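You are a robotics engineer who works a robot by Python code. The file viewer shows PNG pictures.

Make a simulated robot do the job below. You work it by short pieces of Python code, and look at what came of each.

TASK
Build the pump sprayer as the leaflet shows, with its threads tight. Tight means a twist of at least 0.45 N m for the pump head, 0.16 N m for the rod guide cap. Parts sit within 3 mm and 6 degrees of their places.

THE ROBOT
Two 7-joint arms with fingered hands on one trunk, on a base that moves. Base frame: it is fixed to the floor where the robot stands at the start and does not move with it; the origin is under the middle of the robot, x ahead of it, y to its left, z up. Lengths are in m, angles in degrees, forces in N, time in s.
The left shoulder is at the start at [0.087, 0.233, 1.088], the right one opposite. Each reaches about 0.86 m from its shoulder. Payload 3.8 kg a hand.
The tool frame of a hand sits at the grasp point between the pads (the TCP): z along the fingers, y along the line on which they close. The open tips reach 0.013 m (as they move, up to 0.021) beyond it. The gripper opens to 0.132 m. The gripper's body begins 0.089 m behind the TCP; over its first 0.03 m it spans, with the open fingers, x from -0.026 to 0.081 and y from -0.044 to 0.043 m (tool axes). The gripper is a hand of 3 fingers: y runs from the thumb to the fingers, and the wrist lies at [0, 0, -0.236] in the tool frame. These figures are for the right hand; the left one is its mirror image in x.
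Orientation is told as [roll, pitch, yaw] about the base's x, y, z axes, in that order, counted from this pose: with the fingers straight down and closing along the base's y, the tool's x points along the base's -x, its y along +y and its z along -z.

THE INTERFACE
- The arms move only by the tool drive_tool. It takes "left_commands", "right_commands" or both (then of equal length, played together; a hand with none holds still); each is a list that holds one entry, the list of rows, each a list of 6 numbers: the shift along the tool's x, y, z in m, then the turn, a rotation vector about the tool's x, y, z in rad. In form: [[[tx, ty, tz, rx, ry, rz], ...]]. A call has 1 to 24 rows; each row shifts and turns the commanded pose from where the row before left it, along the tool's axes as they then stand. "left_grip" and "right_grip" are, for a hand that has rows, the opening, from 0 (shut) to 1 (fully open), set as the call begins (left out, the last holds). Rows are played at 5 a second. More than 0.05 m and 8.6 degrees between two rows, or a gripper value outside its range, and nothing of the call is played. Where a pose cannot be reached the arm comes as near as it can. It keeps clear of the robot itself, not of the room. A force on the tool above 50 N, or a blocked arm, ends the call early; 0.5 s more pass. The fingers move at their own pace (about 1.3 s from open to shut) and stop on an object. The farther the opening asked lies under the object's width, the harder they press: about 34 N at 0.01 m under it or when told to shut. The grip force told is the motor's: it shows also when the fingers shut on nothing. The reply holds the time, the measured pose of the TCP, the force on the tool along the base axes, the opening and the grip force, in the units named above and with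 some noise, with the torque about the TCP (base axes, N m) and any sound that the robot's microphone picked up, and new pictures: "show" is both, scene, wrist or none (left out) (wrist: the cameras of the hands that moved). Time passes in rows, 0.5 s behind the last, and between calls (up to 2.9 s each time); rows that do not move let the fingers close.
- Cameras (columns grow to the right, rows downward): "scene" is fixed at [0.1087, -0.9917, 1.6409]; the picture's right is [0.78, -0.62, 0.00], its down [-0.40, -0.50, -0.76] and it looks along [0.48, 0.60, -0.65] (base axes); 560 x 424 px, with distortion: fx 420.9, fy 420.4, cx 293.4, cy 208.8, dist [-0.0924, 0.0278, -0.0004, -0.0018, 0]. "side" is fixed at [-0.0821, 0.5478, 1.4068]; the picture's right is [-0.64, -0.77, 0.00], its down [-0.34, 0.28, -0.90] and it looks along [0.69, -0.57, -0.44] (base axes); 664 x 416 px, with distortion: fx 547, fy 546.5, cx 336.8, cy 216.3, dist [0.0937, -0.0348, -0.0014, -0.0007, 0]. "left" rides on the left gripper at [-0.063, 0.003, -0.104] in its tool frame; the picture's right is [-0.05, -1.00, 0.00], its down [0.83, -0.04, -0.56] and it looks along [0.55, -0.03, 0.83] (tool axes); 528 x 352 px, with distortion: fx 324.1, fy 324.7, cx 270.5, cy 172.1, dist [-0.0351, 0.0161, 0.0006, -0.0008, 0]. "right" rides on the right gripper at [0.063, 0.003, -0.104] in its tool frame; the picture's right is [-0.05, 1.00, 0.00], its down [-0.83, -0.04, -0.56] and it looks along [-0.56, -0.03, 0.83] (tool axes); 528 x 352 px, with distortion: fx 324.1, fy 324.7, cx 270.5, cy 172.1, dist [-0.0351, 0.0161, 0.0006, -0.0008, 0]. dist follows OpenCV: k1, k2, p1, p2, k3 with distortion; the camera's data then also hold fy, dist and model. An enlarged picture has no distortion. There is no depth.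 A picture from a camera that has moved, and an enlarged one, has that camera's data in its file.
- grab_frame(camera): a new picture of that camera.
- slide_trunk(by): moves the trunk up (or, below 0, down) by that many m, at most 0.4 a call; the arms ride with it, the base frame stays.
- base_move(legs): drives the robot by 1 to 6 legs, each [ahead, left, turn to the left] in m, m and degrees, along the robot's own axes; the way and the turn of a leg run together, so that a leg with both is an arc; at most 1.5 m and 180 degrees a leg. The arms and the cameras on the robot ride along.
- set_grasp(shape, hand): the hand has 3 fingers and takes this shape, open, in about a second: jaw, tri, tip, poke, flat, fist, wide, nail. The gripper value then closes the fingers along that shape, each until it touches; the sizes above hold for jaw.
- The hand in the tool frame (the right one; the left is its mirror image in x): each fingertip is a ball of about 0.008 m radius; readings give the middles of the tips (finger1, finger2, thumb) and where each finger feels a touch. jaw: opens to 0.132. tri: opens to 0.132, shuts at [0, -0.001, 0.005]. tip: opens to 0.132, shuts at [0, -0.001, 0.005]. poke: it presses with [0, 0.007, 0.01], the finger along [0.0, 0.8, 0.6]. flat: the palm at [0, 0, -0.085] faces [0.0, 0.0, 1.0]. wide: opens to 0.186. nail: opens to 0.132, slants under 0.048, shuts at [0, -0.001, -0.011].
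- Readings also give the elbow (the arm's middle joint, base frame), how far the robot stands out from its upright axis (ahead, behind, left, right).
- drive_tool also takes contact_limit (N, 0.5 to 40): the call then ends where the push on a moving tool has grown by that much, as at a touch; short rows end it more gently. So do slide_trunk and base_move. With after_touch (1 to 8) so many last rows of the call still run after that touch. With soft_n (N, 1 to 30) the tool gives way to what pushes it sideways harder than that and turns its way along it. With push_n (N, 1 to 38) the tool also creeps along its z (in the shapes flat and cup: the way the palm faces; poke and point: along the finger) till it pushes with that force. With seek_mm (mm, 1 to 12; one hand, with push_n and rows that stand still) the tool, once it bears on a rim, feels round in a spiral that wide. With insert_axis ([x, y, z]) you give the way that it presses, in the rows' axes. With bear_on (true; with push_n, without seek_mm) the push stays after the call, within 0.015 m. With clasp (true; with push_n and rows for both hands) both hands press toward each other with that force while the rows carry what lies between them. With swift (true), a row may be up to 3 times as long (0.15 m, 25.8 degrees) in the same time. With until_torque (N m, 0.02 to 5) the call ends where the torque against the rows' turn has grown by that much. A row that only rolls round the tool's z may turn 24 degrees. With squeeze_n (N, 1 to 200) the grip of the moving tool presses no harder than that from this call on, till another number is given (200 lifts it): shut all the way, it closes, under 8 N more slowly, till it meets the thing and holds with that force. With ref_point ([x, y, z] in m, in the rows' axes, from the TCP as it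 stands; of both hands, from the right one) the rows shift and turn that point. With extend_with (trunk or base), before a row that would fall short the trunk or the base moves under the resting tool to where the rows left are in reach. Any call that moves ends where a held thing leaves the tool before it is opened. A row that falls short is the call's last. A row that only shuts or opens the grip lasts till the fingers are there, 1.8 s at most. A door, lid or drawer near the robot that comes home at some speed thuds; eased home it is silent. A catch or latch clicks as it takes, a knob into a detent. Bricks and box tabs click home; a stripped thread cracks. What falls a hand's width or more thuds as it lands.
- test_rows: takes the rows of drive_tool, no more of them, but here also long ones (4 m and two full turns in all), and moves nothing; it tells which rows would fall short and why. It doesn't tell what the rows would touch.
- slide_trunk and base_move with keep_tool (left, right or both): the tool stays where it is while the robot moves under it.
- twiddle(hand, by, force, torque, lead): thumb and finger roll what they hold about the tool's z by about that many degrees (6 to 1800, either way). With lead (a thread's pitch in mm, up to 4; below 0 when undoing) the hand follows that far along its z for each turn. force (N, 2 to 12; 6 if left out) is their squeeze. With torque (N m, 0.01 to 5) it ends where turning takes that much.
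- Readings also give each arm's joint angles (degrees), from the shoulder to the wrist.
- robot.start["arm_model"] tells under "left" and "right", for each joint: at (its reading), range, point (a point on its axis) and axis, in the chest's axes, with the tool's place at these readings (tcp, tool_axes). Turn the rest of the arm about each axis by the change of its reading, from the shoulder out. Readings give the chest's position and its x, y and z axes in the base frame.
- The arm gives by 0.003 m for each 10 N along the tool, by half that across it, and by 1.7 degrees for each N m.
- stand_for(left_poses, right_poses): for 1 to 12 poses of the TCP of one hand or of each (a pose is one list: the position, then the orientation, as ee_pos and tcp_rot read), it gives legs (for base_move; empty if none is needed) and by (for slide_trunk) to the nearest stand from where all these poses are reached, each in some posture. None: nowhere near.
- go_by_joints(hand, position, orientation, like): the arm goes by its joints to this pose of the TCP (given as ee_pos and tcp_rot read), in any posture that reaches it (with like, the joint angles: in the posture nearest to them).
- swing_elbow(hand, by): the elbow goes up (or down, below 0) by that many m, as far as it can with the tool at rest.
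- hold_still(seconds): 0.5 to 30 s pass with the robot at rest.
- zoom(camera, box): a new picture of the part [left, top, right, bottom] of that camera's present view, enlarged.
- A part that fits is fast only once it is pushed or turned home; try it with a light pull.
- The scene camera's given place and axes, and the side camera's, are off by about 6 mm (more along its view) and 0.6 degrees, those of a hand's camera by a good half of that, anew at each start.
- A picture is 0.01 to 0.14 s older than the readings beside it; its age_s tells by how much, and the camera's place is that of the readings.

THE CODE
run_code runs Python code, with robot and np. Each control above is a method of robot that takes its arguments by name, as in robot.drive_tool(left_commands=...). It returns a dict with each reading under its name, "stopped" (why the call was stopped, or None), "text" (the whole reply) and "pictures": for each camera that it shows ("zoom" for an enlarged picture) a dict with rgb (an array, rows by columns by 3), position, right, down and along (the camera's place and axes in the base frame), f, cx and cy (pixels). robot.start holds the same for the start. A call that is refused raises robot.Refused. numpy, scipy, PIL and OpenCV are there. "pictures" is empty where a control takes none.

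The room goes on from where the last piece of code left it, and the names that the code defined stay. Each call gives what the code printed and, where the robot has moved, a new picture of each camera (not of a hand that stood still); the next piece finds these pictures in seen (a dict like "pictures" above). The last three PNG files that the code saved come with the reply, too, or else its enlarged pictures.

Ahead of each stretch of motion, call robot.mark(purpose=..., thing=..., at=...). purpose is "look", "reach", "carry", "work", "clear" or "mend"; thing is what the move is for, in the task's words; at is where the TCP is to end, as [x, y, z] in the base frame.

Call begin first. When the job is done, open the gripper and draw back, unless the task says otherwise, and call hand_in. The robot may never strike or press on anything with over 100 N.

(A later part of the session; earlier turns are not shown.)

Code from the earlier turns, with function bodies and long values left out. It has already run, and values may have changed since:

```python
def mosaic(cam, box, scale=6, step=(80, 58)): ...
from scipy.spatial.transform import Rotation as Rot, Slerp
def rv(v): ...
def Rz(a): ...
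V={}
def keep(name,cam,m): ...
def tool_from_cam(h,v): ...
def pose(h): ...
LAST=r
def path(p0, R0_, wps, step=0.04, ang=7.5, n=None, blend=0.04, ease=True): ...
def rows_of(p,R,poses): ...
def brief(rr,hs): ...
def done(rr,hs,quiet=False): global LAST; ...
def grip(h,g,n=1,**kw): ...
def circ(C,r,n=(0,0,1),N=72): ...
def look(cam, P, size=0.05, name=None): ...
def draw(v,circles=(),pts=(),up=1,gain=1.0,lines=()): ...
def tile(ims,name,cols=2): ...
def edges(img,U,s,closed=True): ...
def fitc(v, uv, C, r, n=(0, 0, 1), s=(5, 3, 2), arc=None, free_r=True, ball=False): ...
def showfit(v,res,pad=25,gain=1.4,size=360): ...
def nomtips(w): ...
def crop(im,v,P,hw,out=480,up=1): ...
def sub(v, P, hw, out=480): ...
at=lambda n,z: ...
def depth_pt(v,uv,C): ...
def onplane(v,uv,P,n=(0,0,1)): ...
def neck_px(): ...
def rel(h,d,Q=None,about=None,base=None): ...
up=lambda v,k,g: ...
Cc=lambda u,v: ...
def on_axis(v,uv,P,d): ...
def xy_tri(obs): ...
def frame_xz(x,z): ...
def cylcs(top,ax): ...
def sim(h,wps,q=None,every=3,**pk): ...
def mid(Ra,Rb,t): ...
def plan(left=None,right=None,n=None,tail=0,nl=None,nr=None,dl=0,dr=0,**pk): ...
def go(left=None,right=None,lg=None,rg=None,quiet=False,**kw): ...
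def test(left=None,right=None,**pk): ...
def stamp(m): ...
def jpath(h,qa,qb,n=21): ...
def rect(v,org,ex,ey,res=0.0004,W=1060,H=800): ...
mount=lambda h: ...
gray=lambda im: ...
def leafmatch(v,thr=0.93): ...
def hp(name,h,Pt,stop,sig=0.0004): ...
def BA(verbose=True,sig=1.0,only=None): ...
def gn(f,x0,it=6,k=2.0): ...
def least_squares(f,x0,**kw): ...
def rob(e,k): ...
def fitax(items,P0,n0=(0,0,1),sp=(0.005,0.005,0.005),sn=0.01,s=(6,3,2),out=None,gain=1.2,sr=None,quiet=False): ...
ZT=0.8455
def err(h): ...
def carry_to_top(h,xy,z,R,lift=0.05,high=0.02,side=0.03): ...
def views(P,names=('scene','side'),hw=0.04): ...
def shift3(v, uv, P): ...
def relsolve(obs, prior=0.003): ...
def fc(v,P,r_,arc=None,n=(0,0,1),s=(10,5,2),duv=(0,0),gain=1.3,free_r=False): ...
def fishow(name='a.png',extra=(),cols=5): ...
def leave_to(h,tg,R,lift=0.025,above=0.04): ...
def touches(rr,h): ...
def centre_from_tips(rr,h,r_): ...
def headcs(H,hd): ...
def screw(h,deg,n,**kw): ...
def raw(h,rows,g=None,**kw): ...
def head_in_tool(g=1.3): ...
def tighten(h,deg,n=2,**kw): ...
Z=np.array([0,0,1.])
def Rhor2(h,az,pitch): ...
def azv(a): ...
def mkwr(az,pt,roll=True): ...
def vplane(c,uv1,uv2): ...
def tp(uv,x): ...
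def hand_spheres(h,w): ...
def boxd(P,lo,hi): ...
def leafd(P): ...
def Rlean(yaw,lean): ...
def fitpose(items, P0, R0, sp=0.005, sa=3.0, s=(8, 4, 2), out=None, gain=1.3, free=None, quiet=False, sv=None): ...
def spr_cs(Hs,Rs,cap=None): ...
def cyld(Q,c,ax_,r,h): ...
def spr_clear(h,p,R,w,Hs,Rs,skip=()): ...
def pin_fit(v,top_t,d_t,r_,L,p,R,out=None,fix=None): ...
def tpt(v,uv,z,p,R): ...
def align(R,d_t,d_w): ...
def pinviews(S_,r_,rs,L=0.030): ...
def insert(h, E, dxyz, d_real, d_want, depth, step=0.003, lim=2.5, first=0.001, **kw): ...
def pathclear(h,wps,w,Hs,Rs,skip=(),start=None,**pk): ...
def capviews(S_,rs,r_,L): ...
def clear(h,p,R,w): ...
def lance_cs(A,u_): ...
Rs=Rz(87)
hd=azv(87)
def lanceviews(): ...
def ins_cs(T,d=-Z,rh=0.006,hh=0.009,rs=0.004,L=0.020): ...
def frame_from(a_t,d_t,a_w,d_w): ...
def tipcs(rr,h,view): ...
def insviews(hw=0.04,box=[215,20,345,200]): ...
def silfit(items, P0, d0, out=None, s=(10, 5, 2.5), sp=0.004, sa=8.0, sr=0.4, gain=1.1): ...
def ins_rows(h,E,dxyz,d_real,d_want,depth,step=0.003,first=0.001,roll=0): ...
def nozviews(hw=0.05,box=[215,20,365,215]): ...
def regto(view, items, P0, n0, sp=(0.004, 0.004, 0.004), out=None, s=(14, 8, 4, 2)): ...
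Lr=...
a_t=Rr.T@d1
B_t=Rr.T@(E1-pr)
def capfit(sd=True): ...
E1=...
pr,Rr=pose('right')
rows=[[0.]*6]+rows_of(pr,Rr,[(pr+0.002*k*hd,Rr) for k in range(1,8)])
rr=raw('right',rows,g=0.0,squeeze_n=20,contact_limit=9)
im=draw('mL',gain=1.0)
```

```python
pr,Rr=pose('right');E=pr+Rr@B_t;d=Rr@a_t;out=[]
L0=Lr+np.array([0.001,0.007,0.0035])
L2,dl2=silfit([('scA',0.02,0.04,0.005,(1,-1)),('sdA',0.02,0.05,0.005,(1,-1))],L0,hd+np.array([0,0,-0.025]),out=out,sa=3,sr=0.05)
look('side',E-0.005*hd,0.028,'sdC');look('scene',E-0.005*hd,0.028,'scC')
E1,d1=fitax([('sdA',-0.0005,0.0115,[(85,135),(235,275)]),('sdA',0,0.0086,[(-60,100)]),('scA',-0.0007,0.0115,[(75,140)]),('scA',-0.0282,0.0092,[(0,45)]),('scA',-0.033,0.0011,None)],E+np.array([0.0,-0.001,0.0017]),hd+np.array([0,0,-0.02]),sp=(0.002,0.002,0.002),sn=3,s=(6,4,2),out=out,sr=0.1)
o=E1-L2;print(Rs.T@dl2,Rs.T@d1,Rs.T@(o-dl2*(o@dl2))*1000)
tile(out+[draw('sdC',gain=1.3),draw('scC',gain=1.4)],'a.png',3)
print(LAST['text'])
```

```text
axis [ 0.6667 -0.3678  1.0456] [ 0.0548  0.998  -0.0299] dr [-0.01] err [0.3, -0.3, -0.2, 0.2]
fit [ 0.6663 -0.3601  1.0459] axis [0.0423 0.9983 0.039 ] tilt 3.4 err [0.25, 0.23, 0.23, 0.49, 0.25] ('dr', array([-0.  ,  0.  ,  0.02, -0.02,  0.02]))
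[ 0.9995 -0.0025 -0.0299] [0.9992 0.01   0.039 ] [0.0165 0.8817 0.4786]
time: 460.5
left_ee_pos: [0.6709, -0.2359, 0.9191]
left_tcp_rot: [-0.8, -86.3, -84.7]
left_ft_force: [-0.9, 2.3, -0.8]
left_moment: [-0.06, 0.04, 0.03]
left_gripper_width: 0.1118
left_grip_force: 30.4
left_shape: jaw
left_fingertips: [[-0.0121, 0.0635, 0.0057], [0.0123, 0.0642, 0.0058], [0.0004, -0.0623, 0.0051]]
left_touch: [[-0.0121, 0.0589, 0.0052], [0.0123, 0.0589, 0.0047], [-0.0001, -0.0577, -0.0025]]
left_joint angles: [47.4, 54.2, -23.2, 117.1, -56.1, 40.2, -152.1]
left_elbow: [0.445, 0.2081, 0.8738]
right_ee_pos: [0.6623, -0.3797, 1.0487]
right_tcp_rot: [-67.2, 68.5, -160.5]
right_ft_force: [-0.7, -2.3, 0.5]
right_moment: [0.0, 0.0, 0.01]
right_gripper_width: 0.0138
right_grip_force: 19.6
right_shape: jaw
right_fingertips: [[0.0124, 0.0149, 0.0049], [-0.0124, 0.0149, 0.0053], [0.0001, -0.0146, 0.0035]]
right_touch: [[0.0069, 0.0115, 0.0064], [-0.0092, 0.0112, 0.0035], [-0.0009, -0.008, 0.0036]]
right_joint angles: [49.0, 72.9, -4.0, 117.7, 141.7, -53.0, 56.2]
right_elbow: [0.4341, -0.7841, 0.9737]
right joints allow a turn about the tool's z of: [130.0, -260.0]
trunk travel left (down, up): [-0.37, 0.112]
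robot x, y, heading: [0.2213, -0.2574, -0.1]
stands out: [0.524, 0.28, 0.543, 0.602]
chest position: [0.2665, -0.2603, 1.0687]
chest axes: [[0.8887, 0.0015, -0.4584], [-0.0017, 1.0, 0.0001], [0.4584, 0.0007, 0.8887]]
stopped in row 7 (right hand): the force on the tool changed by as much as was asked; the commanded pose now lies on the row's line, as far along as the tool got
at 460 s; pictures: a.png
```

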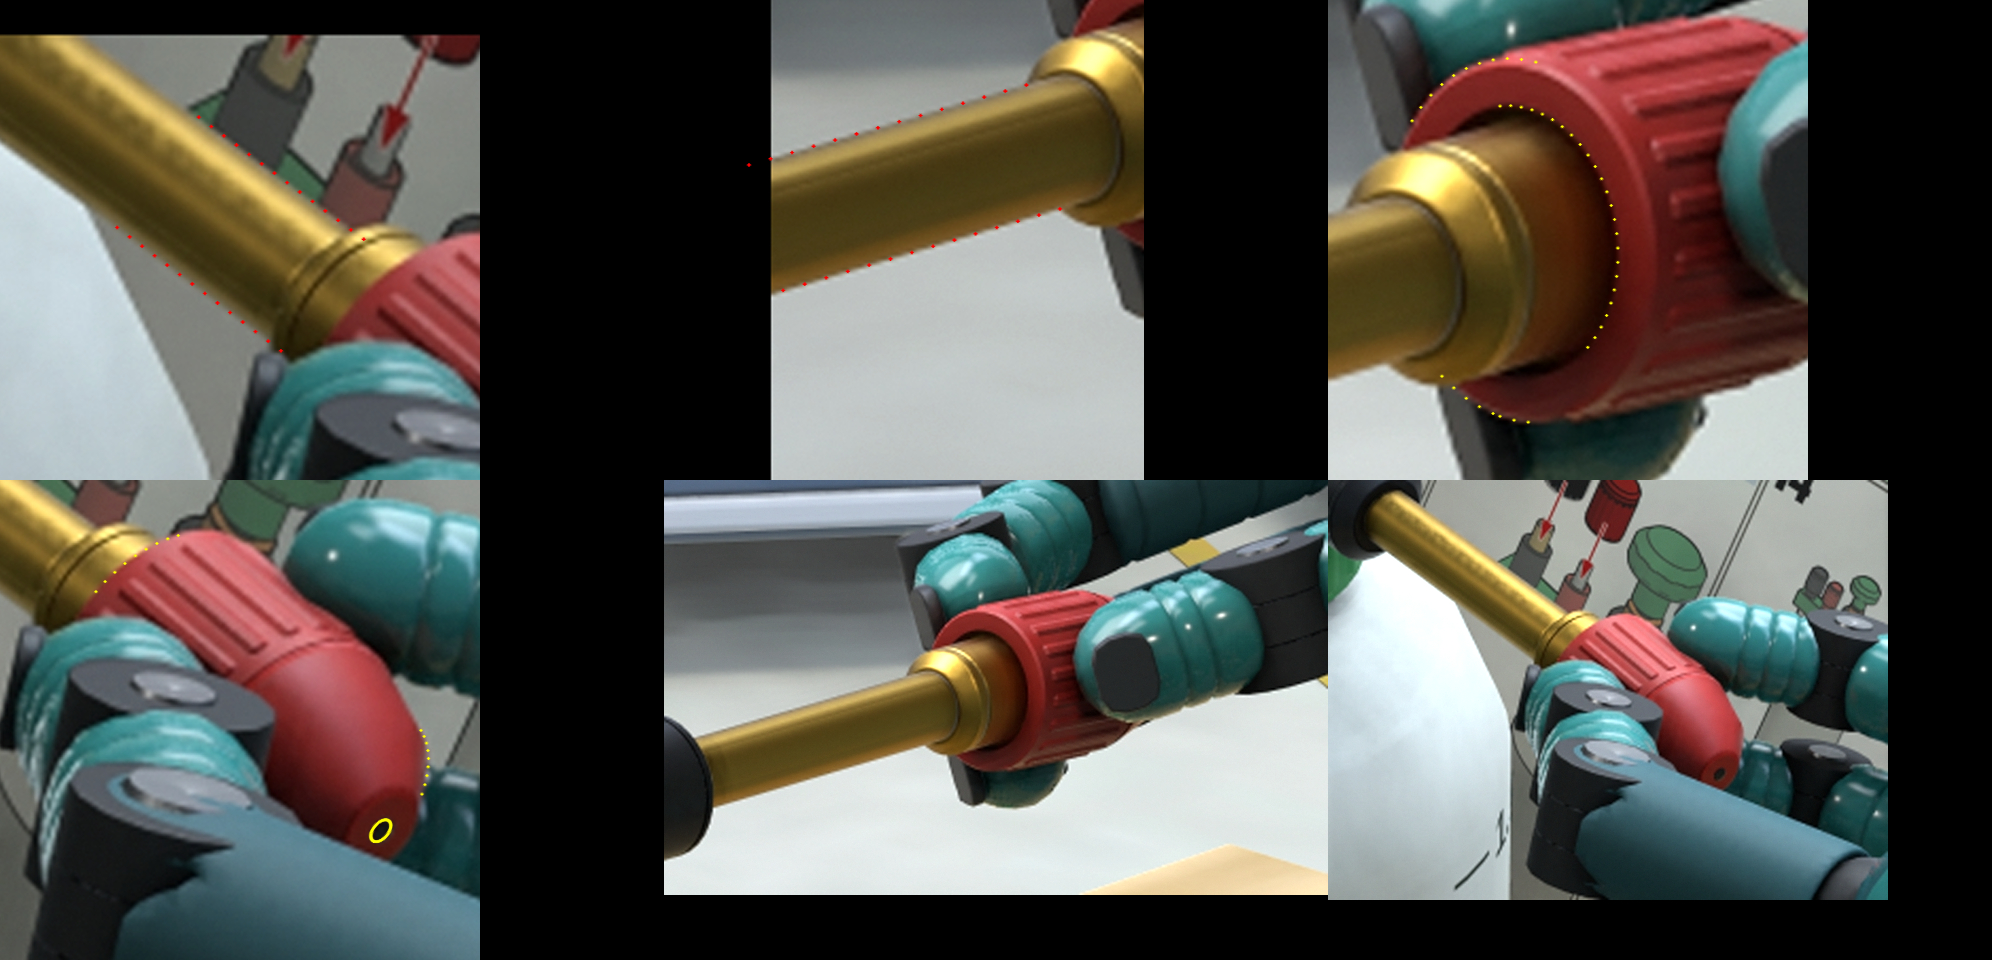

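```python
pl,Rl=pose('left');pr,Rr=pose('right')
edge=np.array([0.673,-0.190,ZT]);ax=np.cross(hd,Z);Q=rv(np.radians(1.7)*ax)
print(ax,Q@dl2)
Ec=E1-0.004*d1
Ec2=edge+Q@(Ec-edge)
Qr=align(np.eye(3),d1,hd)
pr2=Ec2+Qr@(pr-Ec);Rr2=Qr@Rr
pl2=edge+Q@(pl-edge)+np.array([0,0,-0.0012])
print(pl2-pl,pr2-pr,Ec2)
a_t=Rr.T@d1;B_t=Rr.T@(E1-pr)
robot.mark(purpose='mend',thing='nozzle cap (square it on the lance)',at=list(pr2))
rr=go(left=[(pl2,Rl)],right=[(pr2,Rr2)],n=3,tail=2)
nozviews()
```

```text
[ 0.9986 -0.0523  0.    ] [ 0.0548  0.9985 -0.0003]
[-0.0001 -0.0022 -0.0026] [-0.0004 -0.0057 -0.0047] [ 0.6658 -0.37    1.0404]
t 461.7 stopped: None
  left p [ 0.6721 -0.2376  0.9185] rpy [ -0.1 -86.4 -85.5] F [-0.4, 1.6, 2.5] M [0.0, -0.03, 0.03] w 0.1118 gf 29.4 q [47.6, 53.9, -23.5, 116.9, -56.5, 40.1, -152.3]
   tips [[-0.0121, 0.0635, 0.0057], [0.0123, 0.0642, 0.0058], [0.0, -0.0634, 0.0049]]
  right p [ 0.663  -0.3822  1.0446] rpy [ -62.4   67.5 -156.7] F [-1.4, -1.2, -0.2] M [0.04, 0.01, -0.03] w 0.0137 gf 14.3 q [48.5, 74.5, -3.6, 117.7, 141.3, -53.7, 56.7]
   tips [[0.0121, 0.0151, 0.0058], [-0.012, 0.0159, 0.0058], [0.0001, -0.0146, 0.0035]]
  | left_mean force: [-0.64, 1.25, 2.58]
  | left_touch: [[-0.0115, 0.0587, 0.004], [0.0114, 0.0596, 0.0057], [0.0001, -0.0583, -0.0024]]
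  | right_mean force: [-0.53, -0.86, 0.26]
  | right_touch: [[0.0069, 0.0106, 0.005], [-0.0077, 0.0129, 0.0042], [-0.0013, -0.0079, 0.0045]]
  | left joints allow a turn about the tool's z of: [30.0, -360.0]
  | right joints allow a turn about the tool's z of: [130.0, -260.0]
end [ 0.6658 -0.3643  1.0423] off [10.5 -2.4  0.8] dir [1.     0.0038 0.0042]
at 462 s; pictures: scene, right, side, a.png
```

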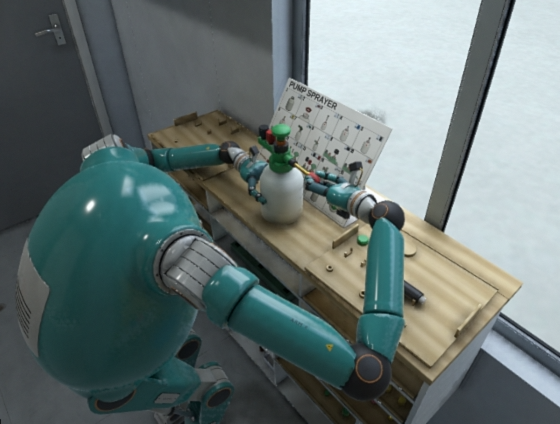

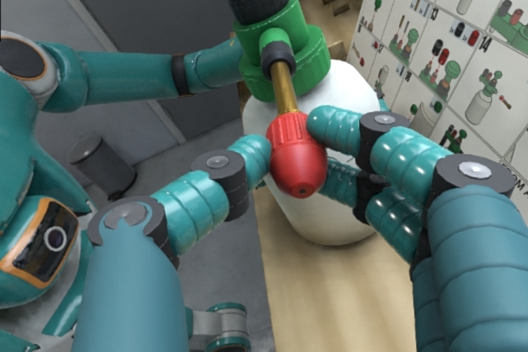

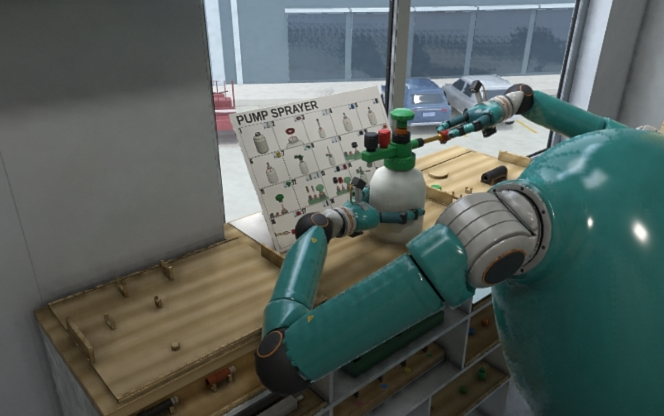

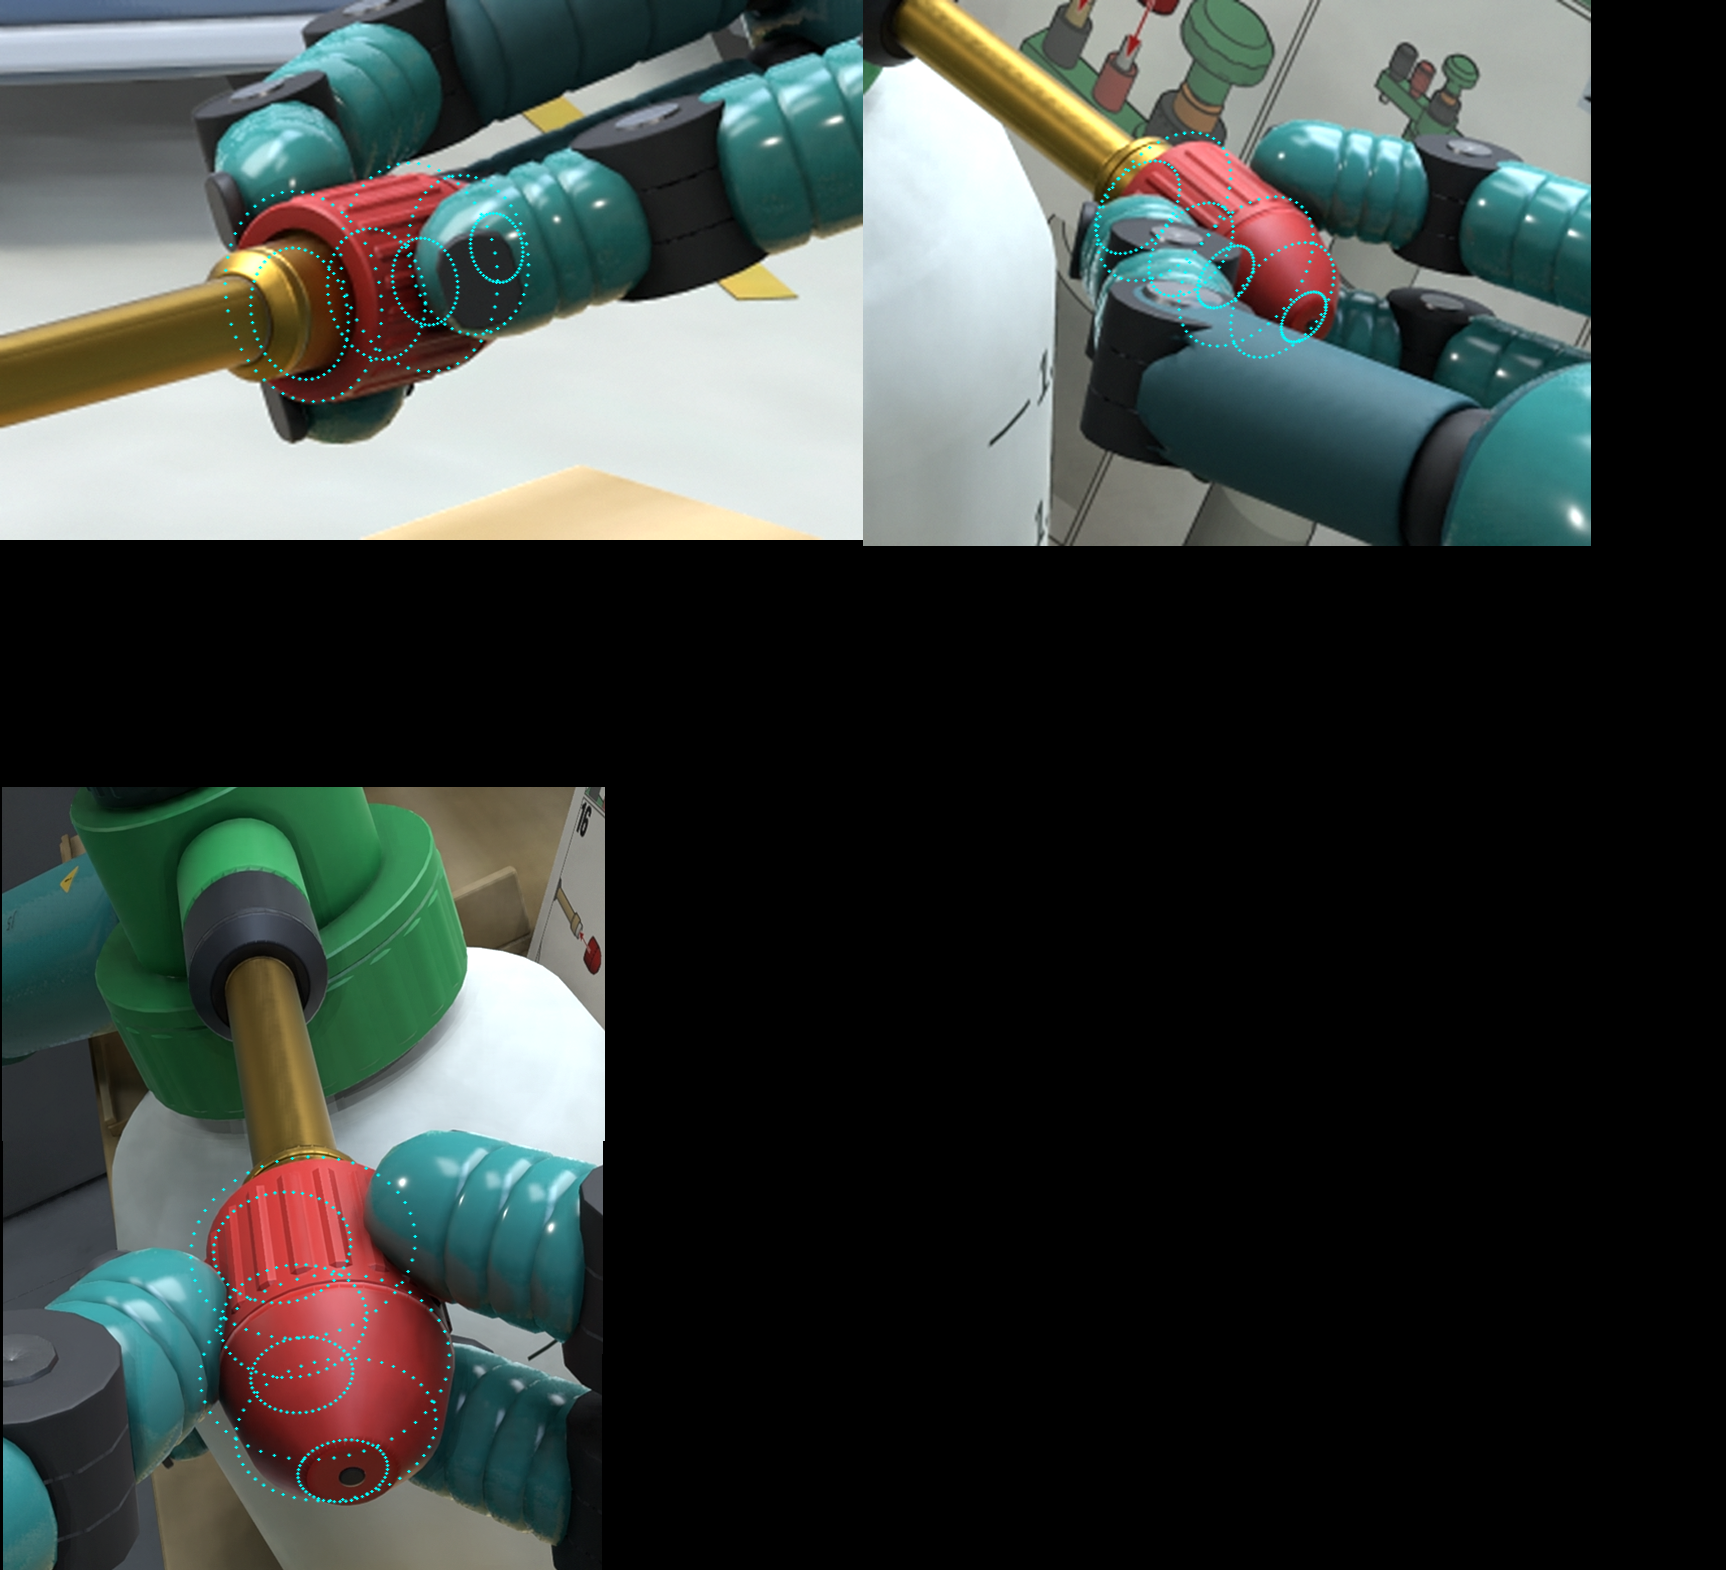

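```python
pr,Rr=pose('right');E=pr+Rr@B_t;d=Rr@a_t;out=[]
L2,dl2=silfit([('scA',0.02,0.04,0.005,(1,-1)),('sdA',0.02,0.05,0.005,(1,-1))],Lr+np.array([0.0015,0.002,0]),hd,out=out,sa=3,sr=0.05)
E1,d1=fitax([('sdA',-0.0005,0.0115,[(85,135),(235,275)]),('sdA',0,0.0086,[(-60,100)]),('scA',-0.0007,0.0115,[(75,140)]),('scA',-0.0282,0.0092,[(0,45)]),('scA',-0.033,0.0011,None)],E+np.array([0.0,0,-0.0008]),hd,sp=(0.002,0.002,0.002),sn=3,s=(6,4,2),out=out,sr=0.1)
o=E1-L2;print(Rs.T@dl2,Rs.T@d1,Rs.T@(o-dl2*(o@dl2))*1000)
ang=np.degrees(np.arccos(d1@dl2));print('angle',ang)
if ang<2.0:
    pl,Rl=pose('left')
    robot.mark(purpose='work',thing='nozzle cap',at=list(pr+0.007*hd))
    rr=raw('left',rows_of(pl,Rl,[(pl+np.array([0,-0.0005,-0.0012])*k,Rl) for k in (1,2)]))
    pr,Rr=pose('right')
    try:
        rr=raw('right',[[0]*6]*10,push_n=12,soft_n=2,insert_axis=[float(x) for x in Rr.T@hd])
    except robot.Refused as ex:
        print('refused',ex)
    print('went',Rs.T@(pose('right')[0]-pr)*1000, rr['left_ft_force'])
    nozviews()
```

```text
axis [ 0.6667 -0.3728  1.041 ] [ 0.0479  0.9988 -0.0037] dr [-0.01] err [0.2, -0.3, -0.1, 0.1]
fit [ 0.6661 -0.3653  1.0414] axis [0.0454 0.9988 0.0188] tilt 1.1 err [0.27, 0.02, 0.24, 0.25, 0.25] ('dr', array([-0.  , -0.01,  0.01,  0.  ,  0.09]))
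[ 1.      0.0044 -0.0037] [0.9998 0.0069 0.0188] [-0.0028  0.956   0.4026]
angle 1.2942442892154704
t 462.5 stopped: None
  left p [ 0.6723 -0.2395  0.9167] rpy [  2.5 -86.5 -88. ] F [0.1, 4.5, 8.2] M [0.03, 0.03, 0.08] w 0.1116 gf 29.6 q [47.5, 53.7, -23.5, 116.8, -56.4, 40.0, -152.5]
   tips [[-0.0121, 0.0635, 0.0057], [0.0123, 0.0642, 0.0058], [0.0, -0.0634, 0.0049]]
  | left_touch: [[-0.0123, 0.0597, 0.0057], [0.0127, 0.0594, 0.005], [-0.0003, -0.0577, -0.0024]]
  | right_touch: [[0.0072, 0.0108, 0.0067], [-0.0074, 0.0115, 0.0039], [-0.0006, -0.008, 0.0037]]
  | left joints allow a turn about the tool's z of: [30.0, -360.0]
t 464.7 stopped: None
  right p [ 0.6626 -0.3778  1.0463] rpy [ -61.4   67.3 -156.1] F [-0.4, -9.4, 3.3] M [0.04, 0.01, -0.03] w 0.0138 gf 19.9 q [50.0, 74.7, -4.8, 118.3, 140.5, -52.6, 58.1]
   tips [[0.0127, 0.0143, 0.0047], [-0.012, 0.0159, 0.0058], [-0.0001, -0.0135, 0.0026]]
  | left_mean force: [-0.36, 6.67, 8.7]
  | left_touch: [[-0.0115, 0.0586, 0.0054], [0.0122, 0.0594, 0.0048], [0.0002, -0.0583, -0.0021]]
  | right_mean force: [-0.28, -7.67, 2.55]
  | right_touch: [[0.0074, 0.0109, 0.006], [-0.0083, 0.0113, 0.0045], [-0.001, -0.0073, 0.0045]]
  | right joints allow a turn about the tool's z of: [130.0, -260.0]
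went [4.424  0.5511 1.673 ] [-0.1, 8.4, 10.4]
end [ 0.6655 -0.36    1.0438] off [14.8 -1.9  2.4] dir [ 1.     -0.0002 -0.003 ]
at 465 s; pictures: scene, right, side, a.png
```

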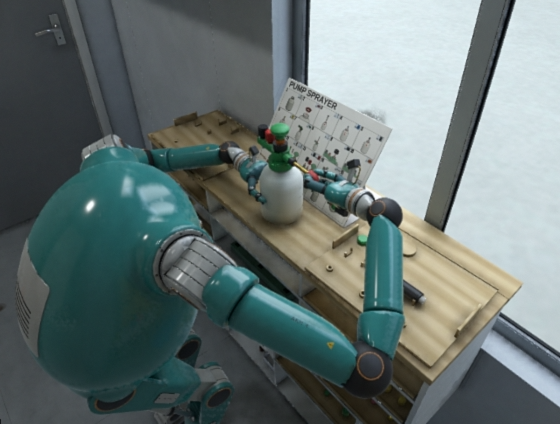

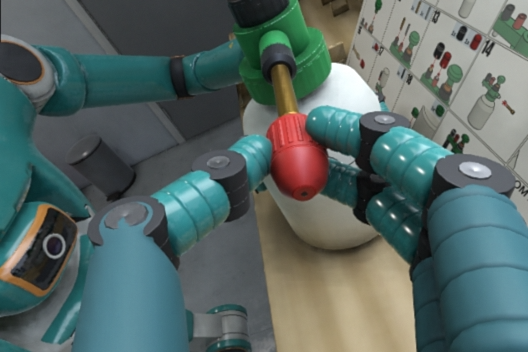

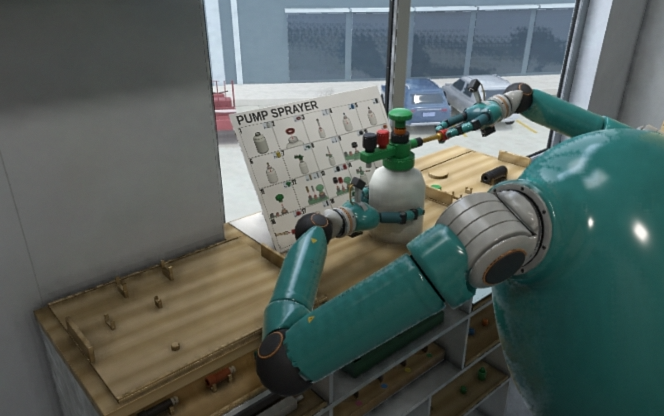

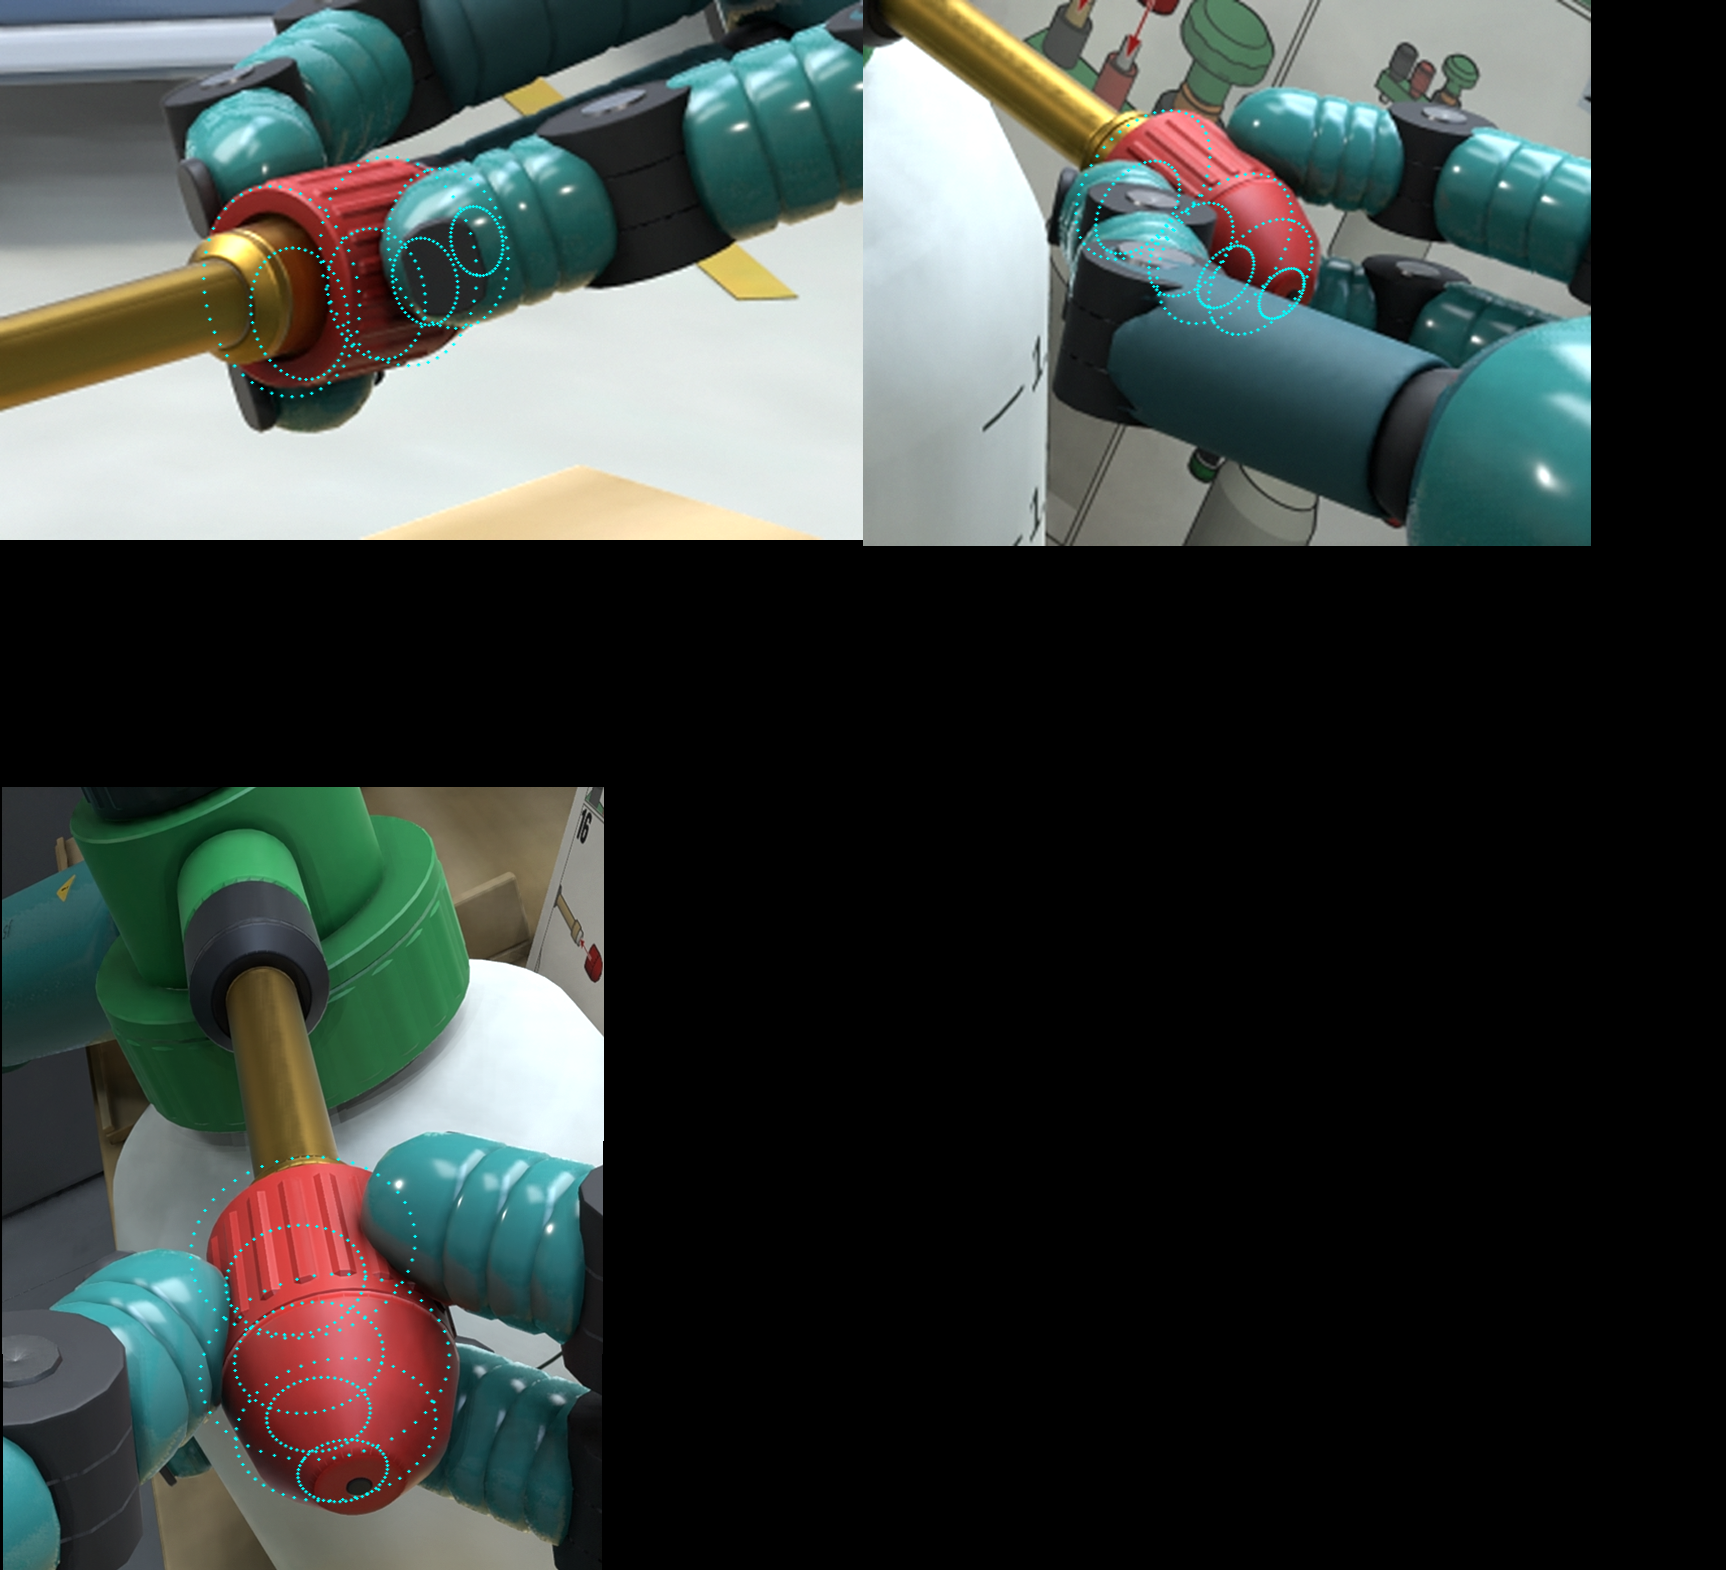

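```python
def nozfit(L0,dl0,E0,d0,name='a.png'):
    out=[]
    L2,dl2=silfit([('scA',0.02,0.04,0.005,(1,-1)),('sdA',0.02,0.045,0.005,(1,-1))],L0,dl0,out=out,sa=3,sr=0.05)
    G,_=fitax([('sdA',0.0044,0.005,[(-70,70)]),('sdA',0.0,0.0075,[(-60,80)]),('scA',0.0015,0.0075,[(75,190)])],L2+0.0125*dl2,dl2,sp=(0.0002,0.003,0.0002),s=(6,4,2),out=out,sr=0.1)
    E1,d1=fitax([('sdA',-0.0005,0.0115,[(85,135),(235,275)]),('sdA',0,0.0086,[(-60,100)]),('scA',-0.0007,0.0115,[(75,140)]),('scA',-0.0282,0.0092,[(0,45)]),('scA',-0.033,0.004,[(-10,170)])],E0,d0,sp=(0.002,0.002,0.002),sn=3,s=(6,4,2),out=out,sr=0.1)
    o=E1-G;print('lance',Rs.T@dl2,'cap',Rs.T@d1,'lat',Rs.T@(o-dl2*(o@dl2))*1000,'to groove',o@dl2*1000,'angle',np.degrees(np.arccos(d1@dl2)))
    tile(out,name,3);return G,dl2,E1,d1
pr,Rr=pose('right');E=pr+Rr@B_t
G,dl2,E1,d1=nozfit(Lr+np.array([0.001,0.006,0.003]),hd+np.array([0,0,-0.015]),E+np.array([0,-0.0015,0]),hd+np.array([-0.02,0,0.04]))
```

```text
axis [ 0.6669 -0.3688  1.0438] [ 0.0496  0.9986 -0.0189] dr [-0.02] err [0.3, -0.2, -0.1, 0.0]
fit [ 0.6674 -0.3573  1.0437] axis [ 0.0496  0.9986 -0.0189] tilt 0.0 err [0.73, 0.52, 0.29] ('dr', array([ 0.1 , -0.08,  0.02]))
fit [ 0.6663 -0.3607  1.0441] axis [0.0397 0.9991 0.0148] tilt 1.5 err [0.37, 0.24, 0.29, 0.62, 0.3] ('dr', array([ 0.01,  0.  , -0.  , -0.02,  0.04]))
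lance [ 0.9998  0.0027 -0.0189] cap [0.9998 0.0127 0.0148] lat [0.0048 0.9326 0.3883] to groove -3.487818790382378 angle 2.01344227171657
at 465 s; pictures: a.png
```

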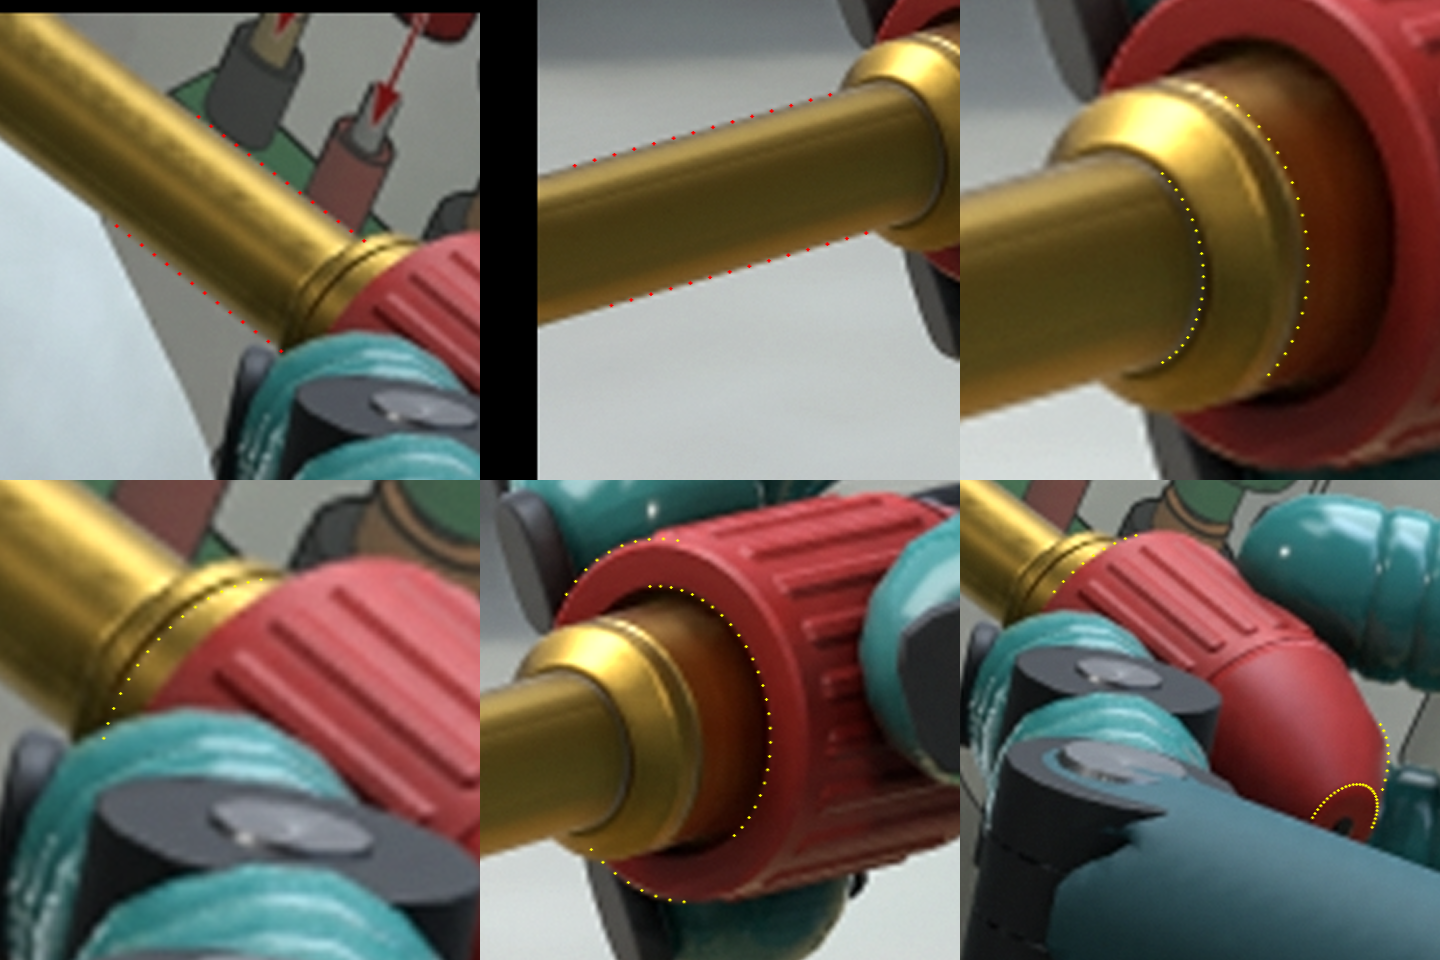

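```python
pr,Rr=pose('right');Ec=E1-0.005*d1
Q=rv(np.radians(-3.0)*ax)@Rz(-0.9)
w=Rr.T@Rot.from_matrix(Q).as_rotvec()/5
rows=[[0,0,0,*w]]*5+[[0]*6]*7
robot.mark(purpose='work',thing='nozzle cap',at=list(pr+0.007*hd))
rr=raw('right',rows,g=0.0,squeeze_n=30,push_n=17,soft_n=3,insert_axis=[float(x) for x in Rr.T@dl2],ref_point=[float(x) for x in Rr.T@(Ec-pr)])
print('went',Rs.T@(pose('right')[0]-pr)*1000, rr['left_ft_force'])
nozviews()
```

```text
t 467.6 stopped: None
  right p [ 0.6637 -0.367   1.052 ] rpy [ -55.1   66.3 -151.2] F [-0.5, -13.1, 5.6] M [0.03, -0.02, -0.05] w 0.0148 gf 30.0 q [54.1, 76.8, -7.9, 119.7, 138.0, -50.7, 62.3]
   tips [[0.0127, 0.0143, 0.0047], [-0.012, 0.0159, 0.0058], [-0.0003, -0.0132, 0.0032]]
  | left_mean force: [-0.5, 11.66, 10.99]
  | left_touch: [[-0.012, 0.0589, 0.0055], [0.0108, 0.0594, 0.0053], [-0.0004, -0.058, -0.0023]]
  | right_mean force: [-1.0, -12.85, 5.94]
  | right_touch: [[0.0085, 0.0112, 0.0056], [-0.0085, 0.0114, 0.0038], [-0.0009, -0.0077, 0.0026]]
  | right joints allow a turn about the tool's z of: [130.0, -260.0]
  | heard: snap
went [10.8345 -0.4763  5.7406] [-0.5, 13.1, 11.3]
end [ 0.6668 -0.3494  1.0487] off [25.5 -2.7  7.3] dir [ 0.9986 -0.0174 -0.0503]
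at 468 s; pictures: scene, right, side, a.png
```

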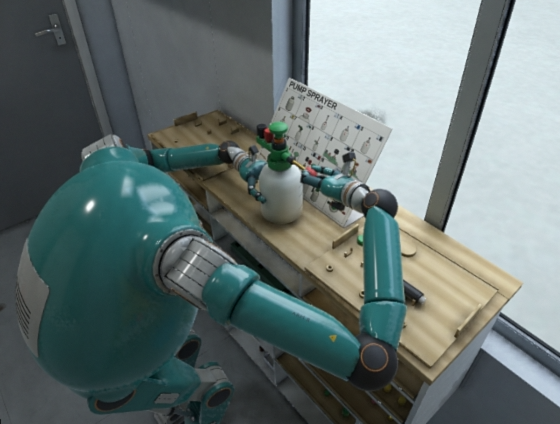

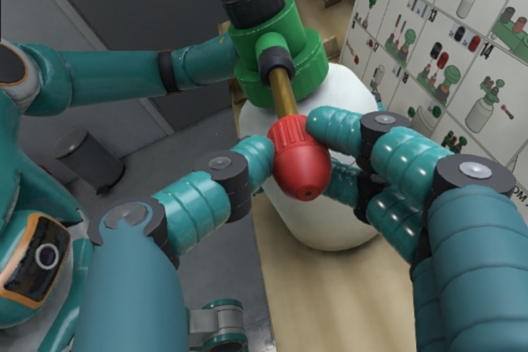

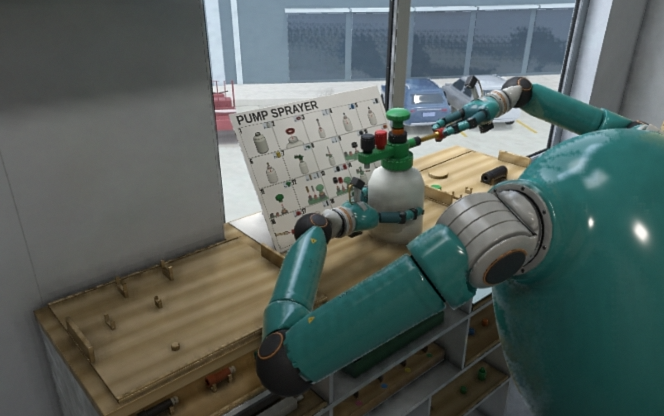

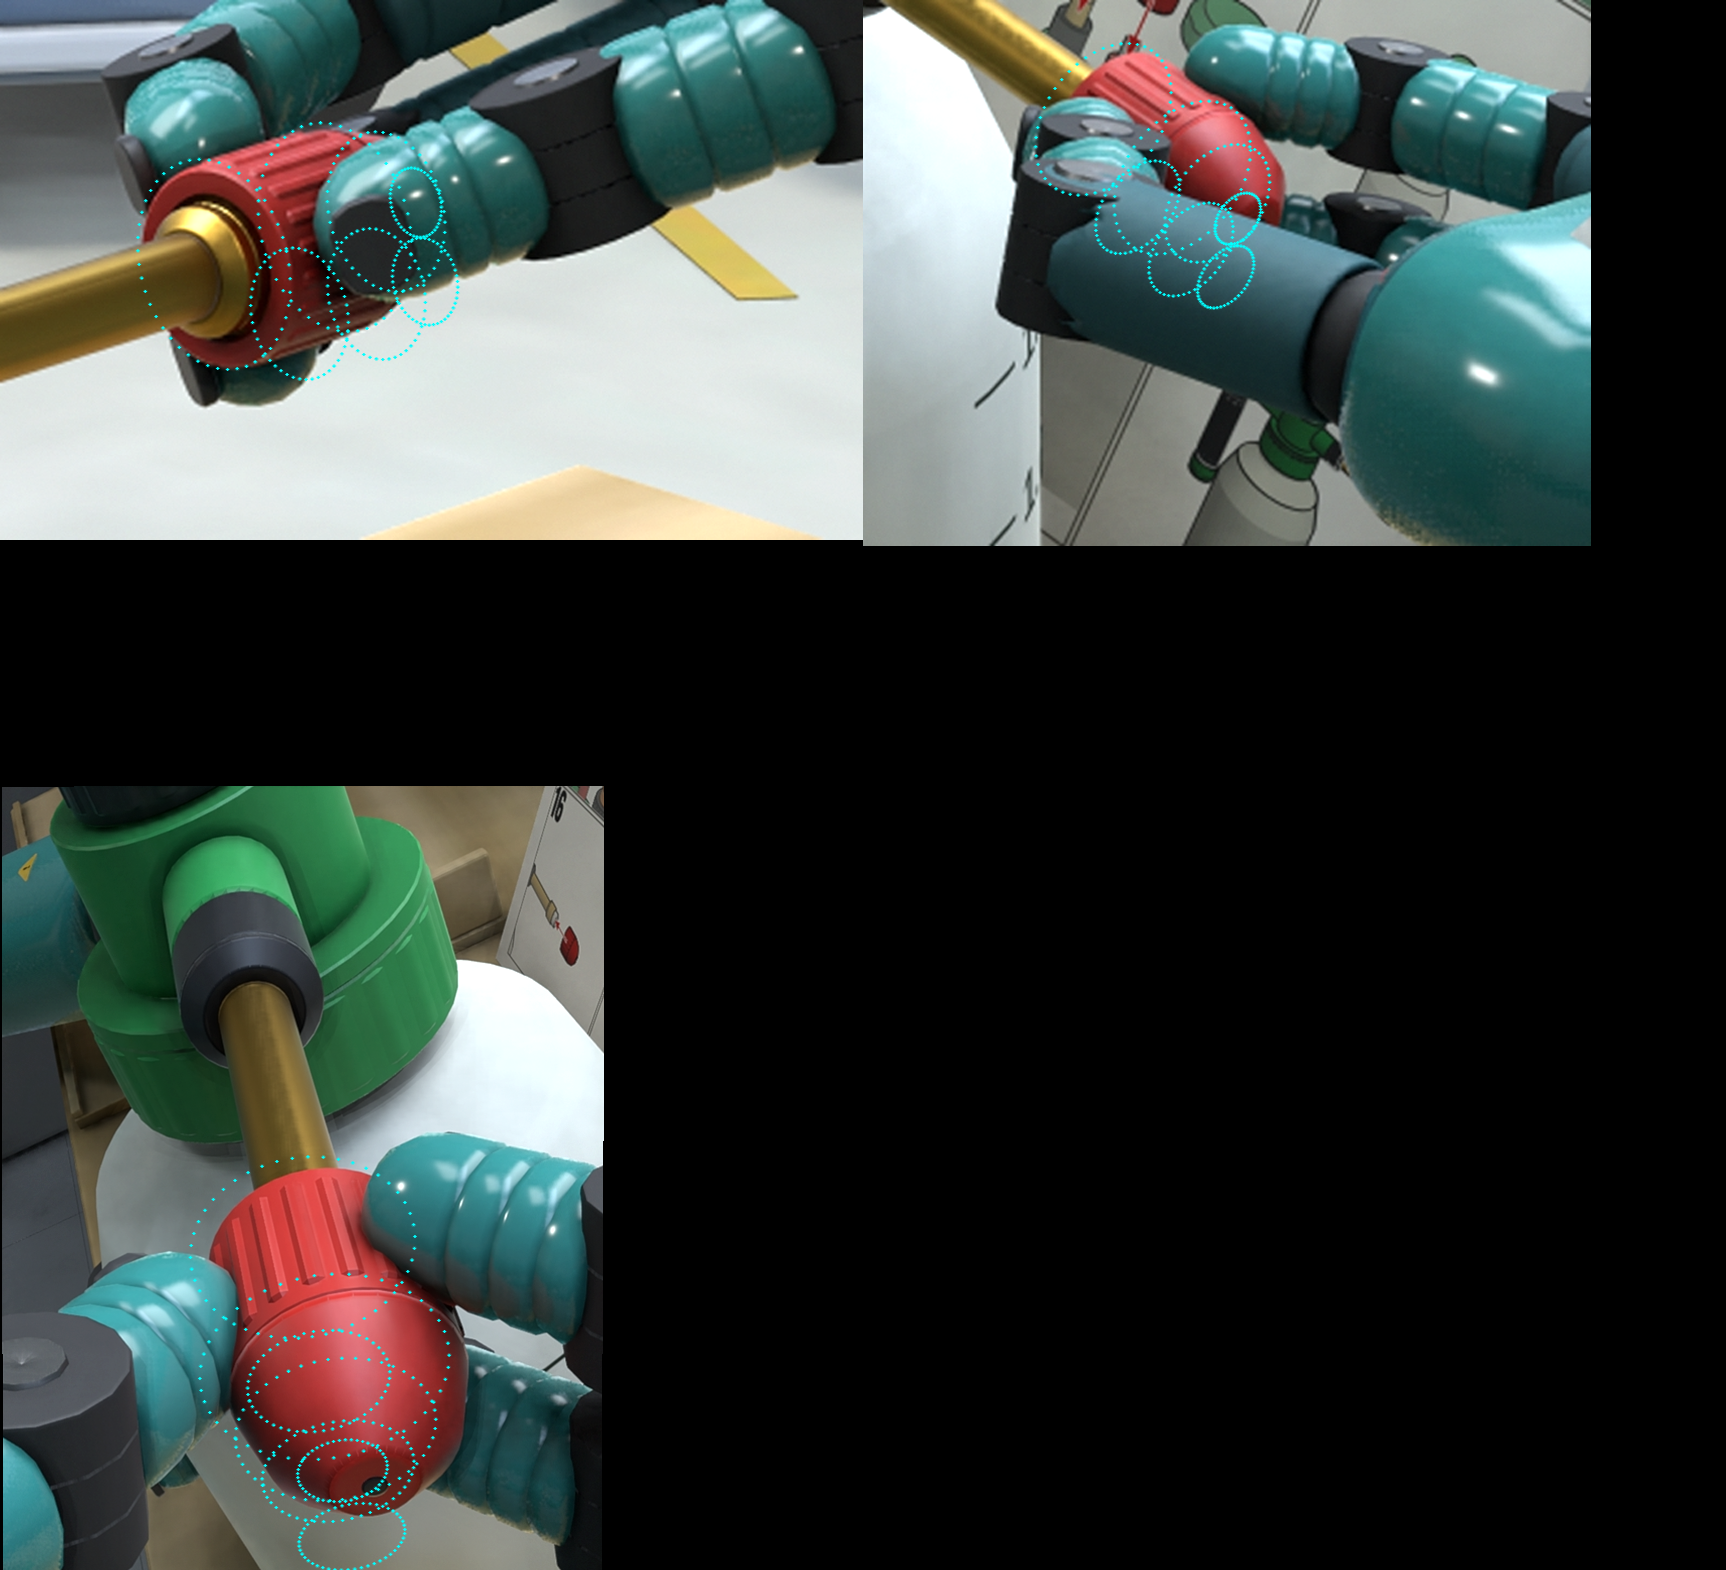

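```python
pr,Rr=pose('right')
tgt=pr-0.0155*hd+np.array([0,0,-0.0068]);Rw=rv(np.radians(2.2)*ax)@Rr
robot.mark(purpose='work',thing='nozzle cap (light check pull)',at=list(tgt))
rr=raw('right',rows_of(pr,Rr,[(pr+(tgt-pr)*k/5,mid(Rr,Rw,k/5)) for k in range(1,6)])+[[0]*6]*2,g=0.0,squeeze_n=16)
print(rr['left_ee_pos'])
nozviews()
```

```text
t 469.1 stopped: None
  right p [ 0.6619 -0.3765  1.0446] rpy [ -59.1   67.  -154.8] F [1.1, 0.5, 3.2] M [0.05, -0.01, 0.02] w 0.0137 gf 16.5 q [49.5, 75.5, -4.6, 119.1, 139.6, -51.9, 59.0]
   tips [[0.0127, 0.0143, 0.0047], [-0.012, 0.0159, 0.0058], [-0.0003, -0.0132, 0.0032]]
  | left_mean force: [0.97, 2.06, 7.89]
  | left_touch: [[-0.0111, 0.0587, 0.0046], [0.0121, 0.0589, 0.0045], [-0.0004, -0.0587, -0.0016]]
  | right_mean force: [-0.08, 0.5, 3.65]
  | right_touch: [[0.0072, 0.011, 0.0048], [-0.0092, 0.0117, 0.0036], [-0.0006, -0.0071, 0.0038]]
  | right joints allow a turn about the tool's z of: [130.0, -260.0]
[0.671, -0.2393, 0.9164]
end [ 0.6651 -0.3587  1.0419] off [16.  -1.4  0.4] dir [ 0.9997 -0.0159 -0.0204]
at 469 s; pictures: scene, right, left, side, a.png
```

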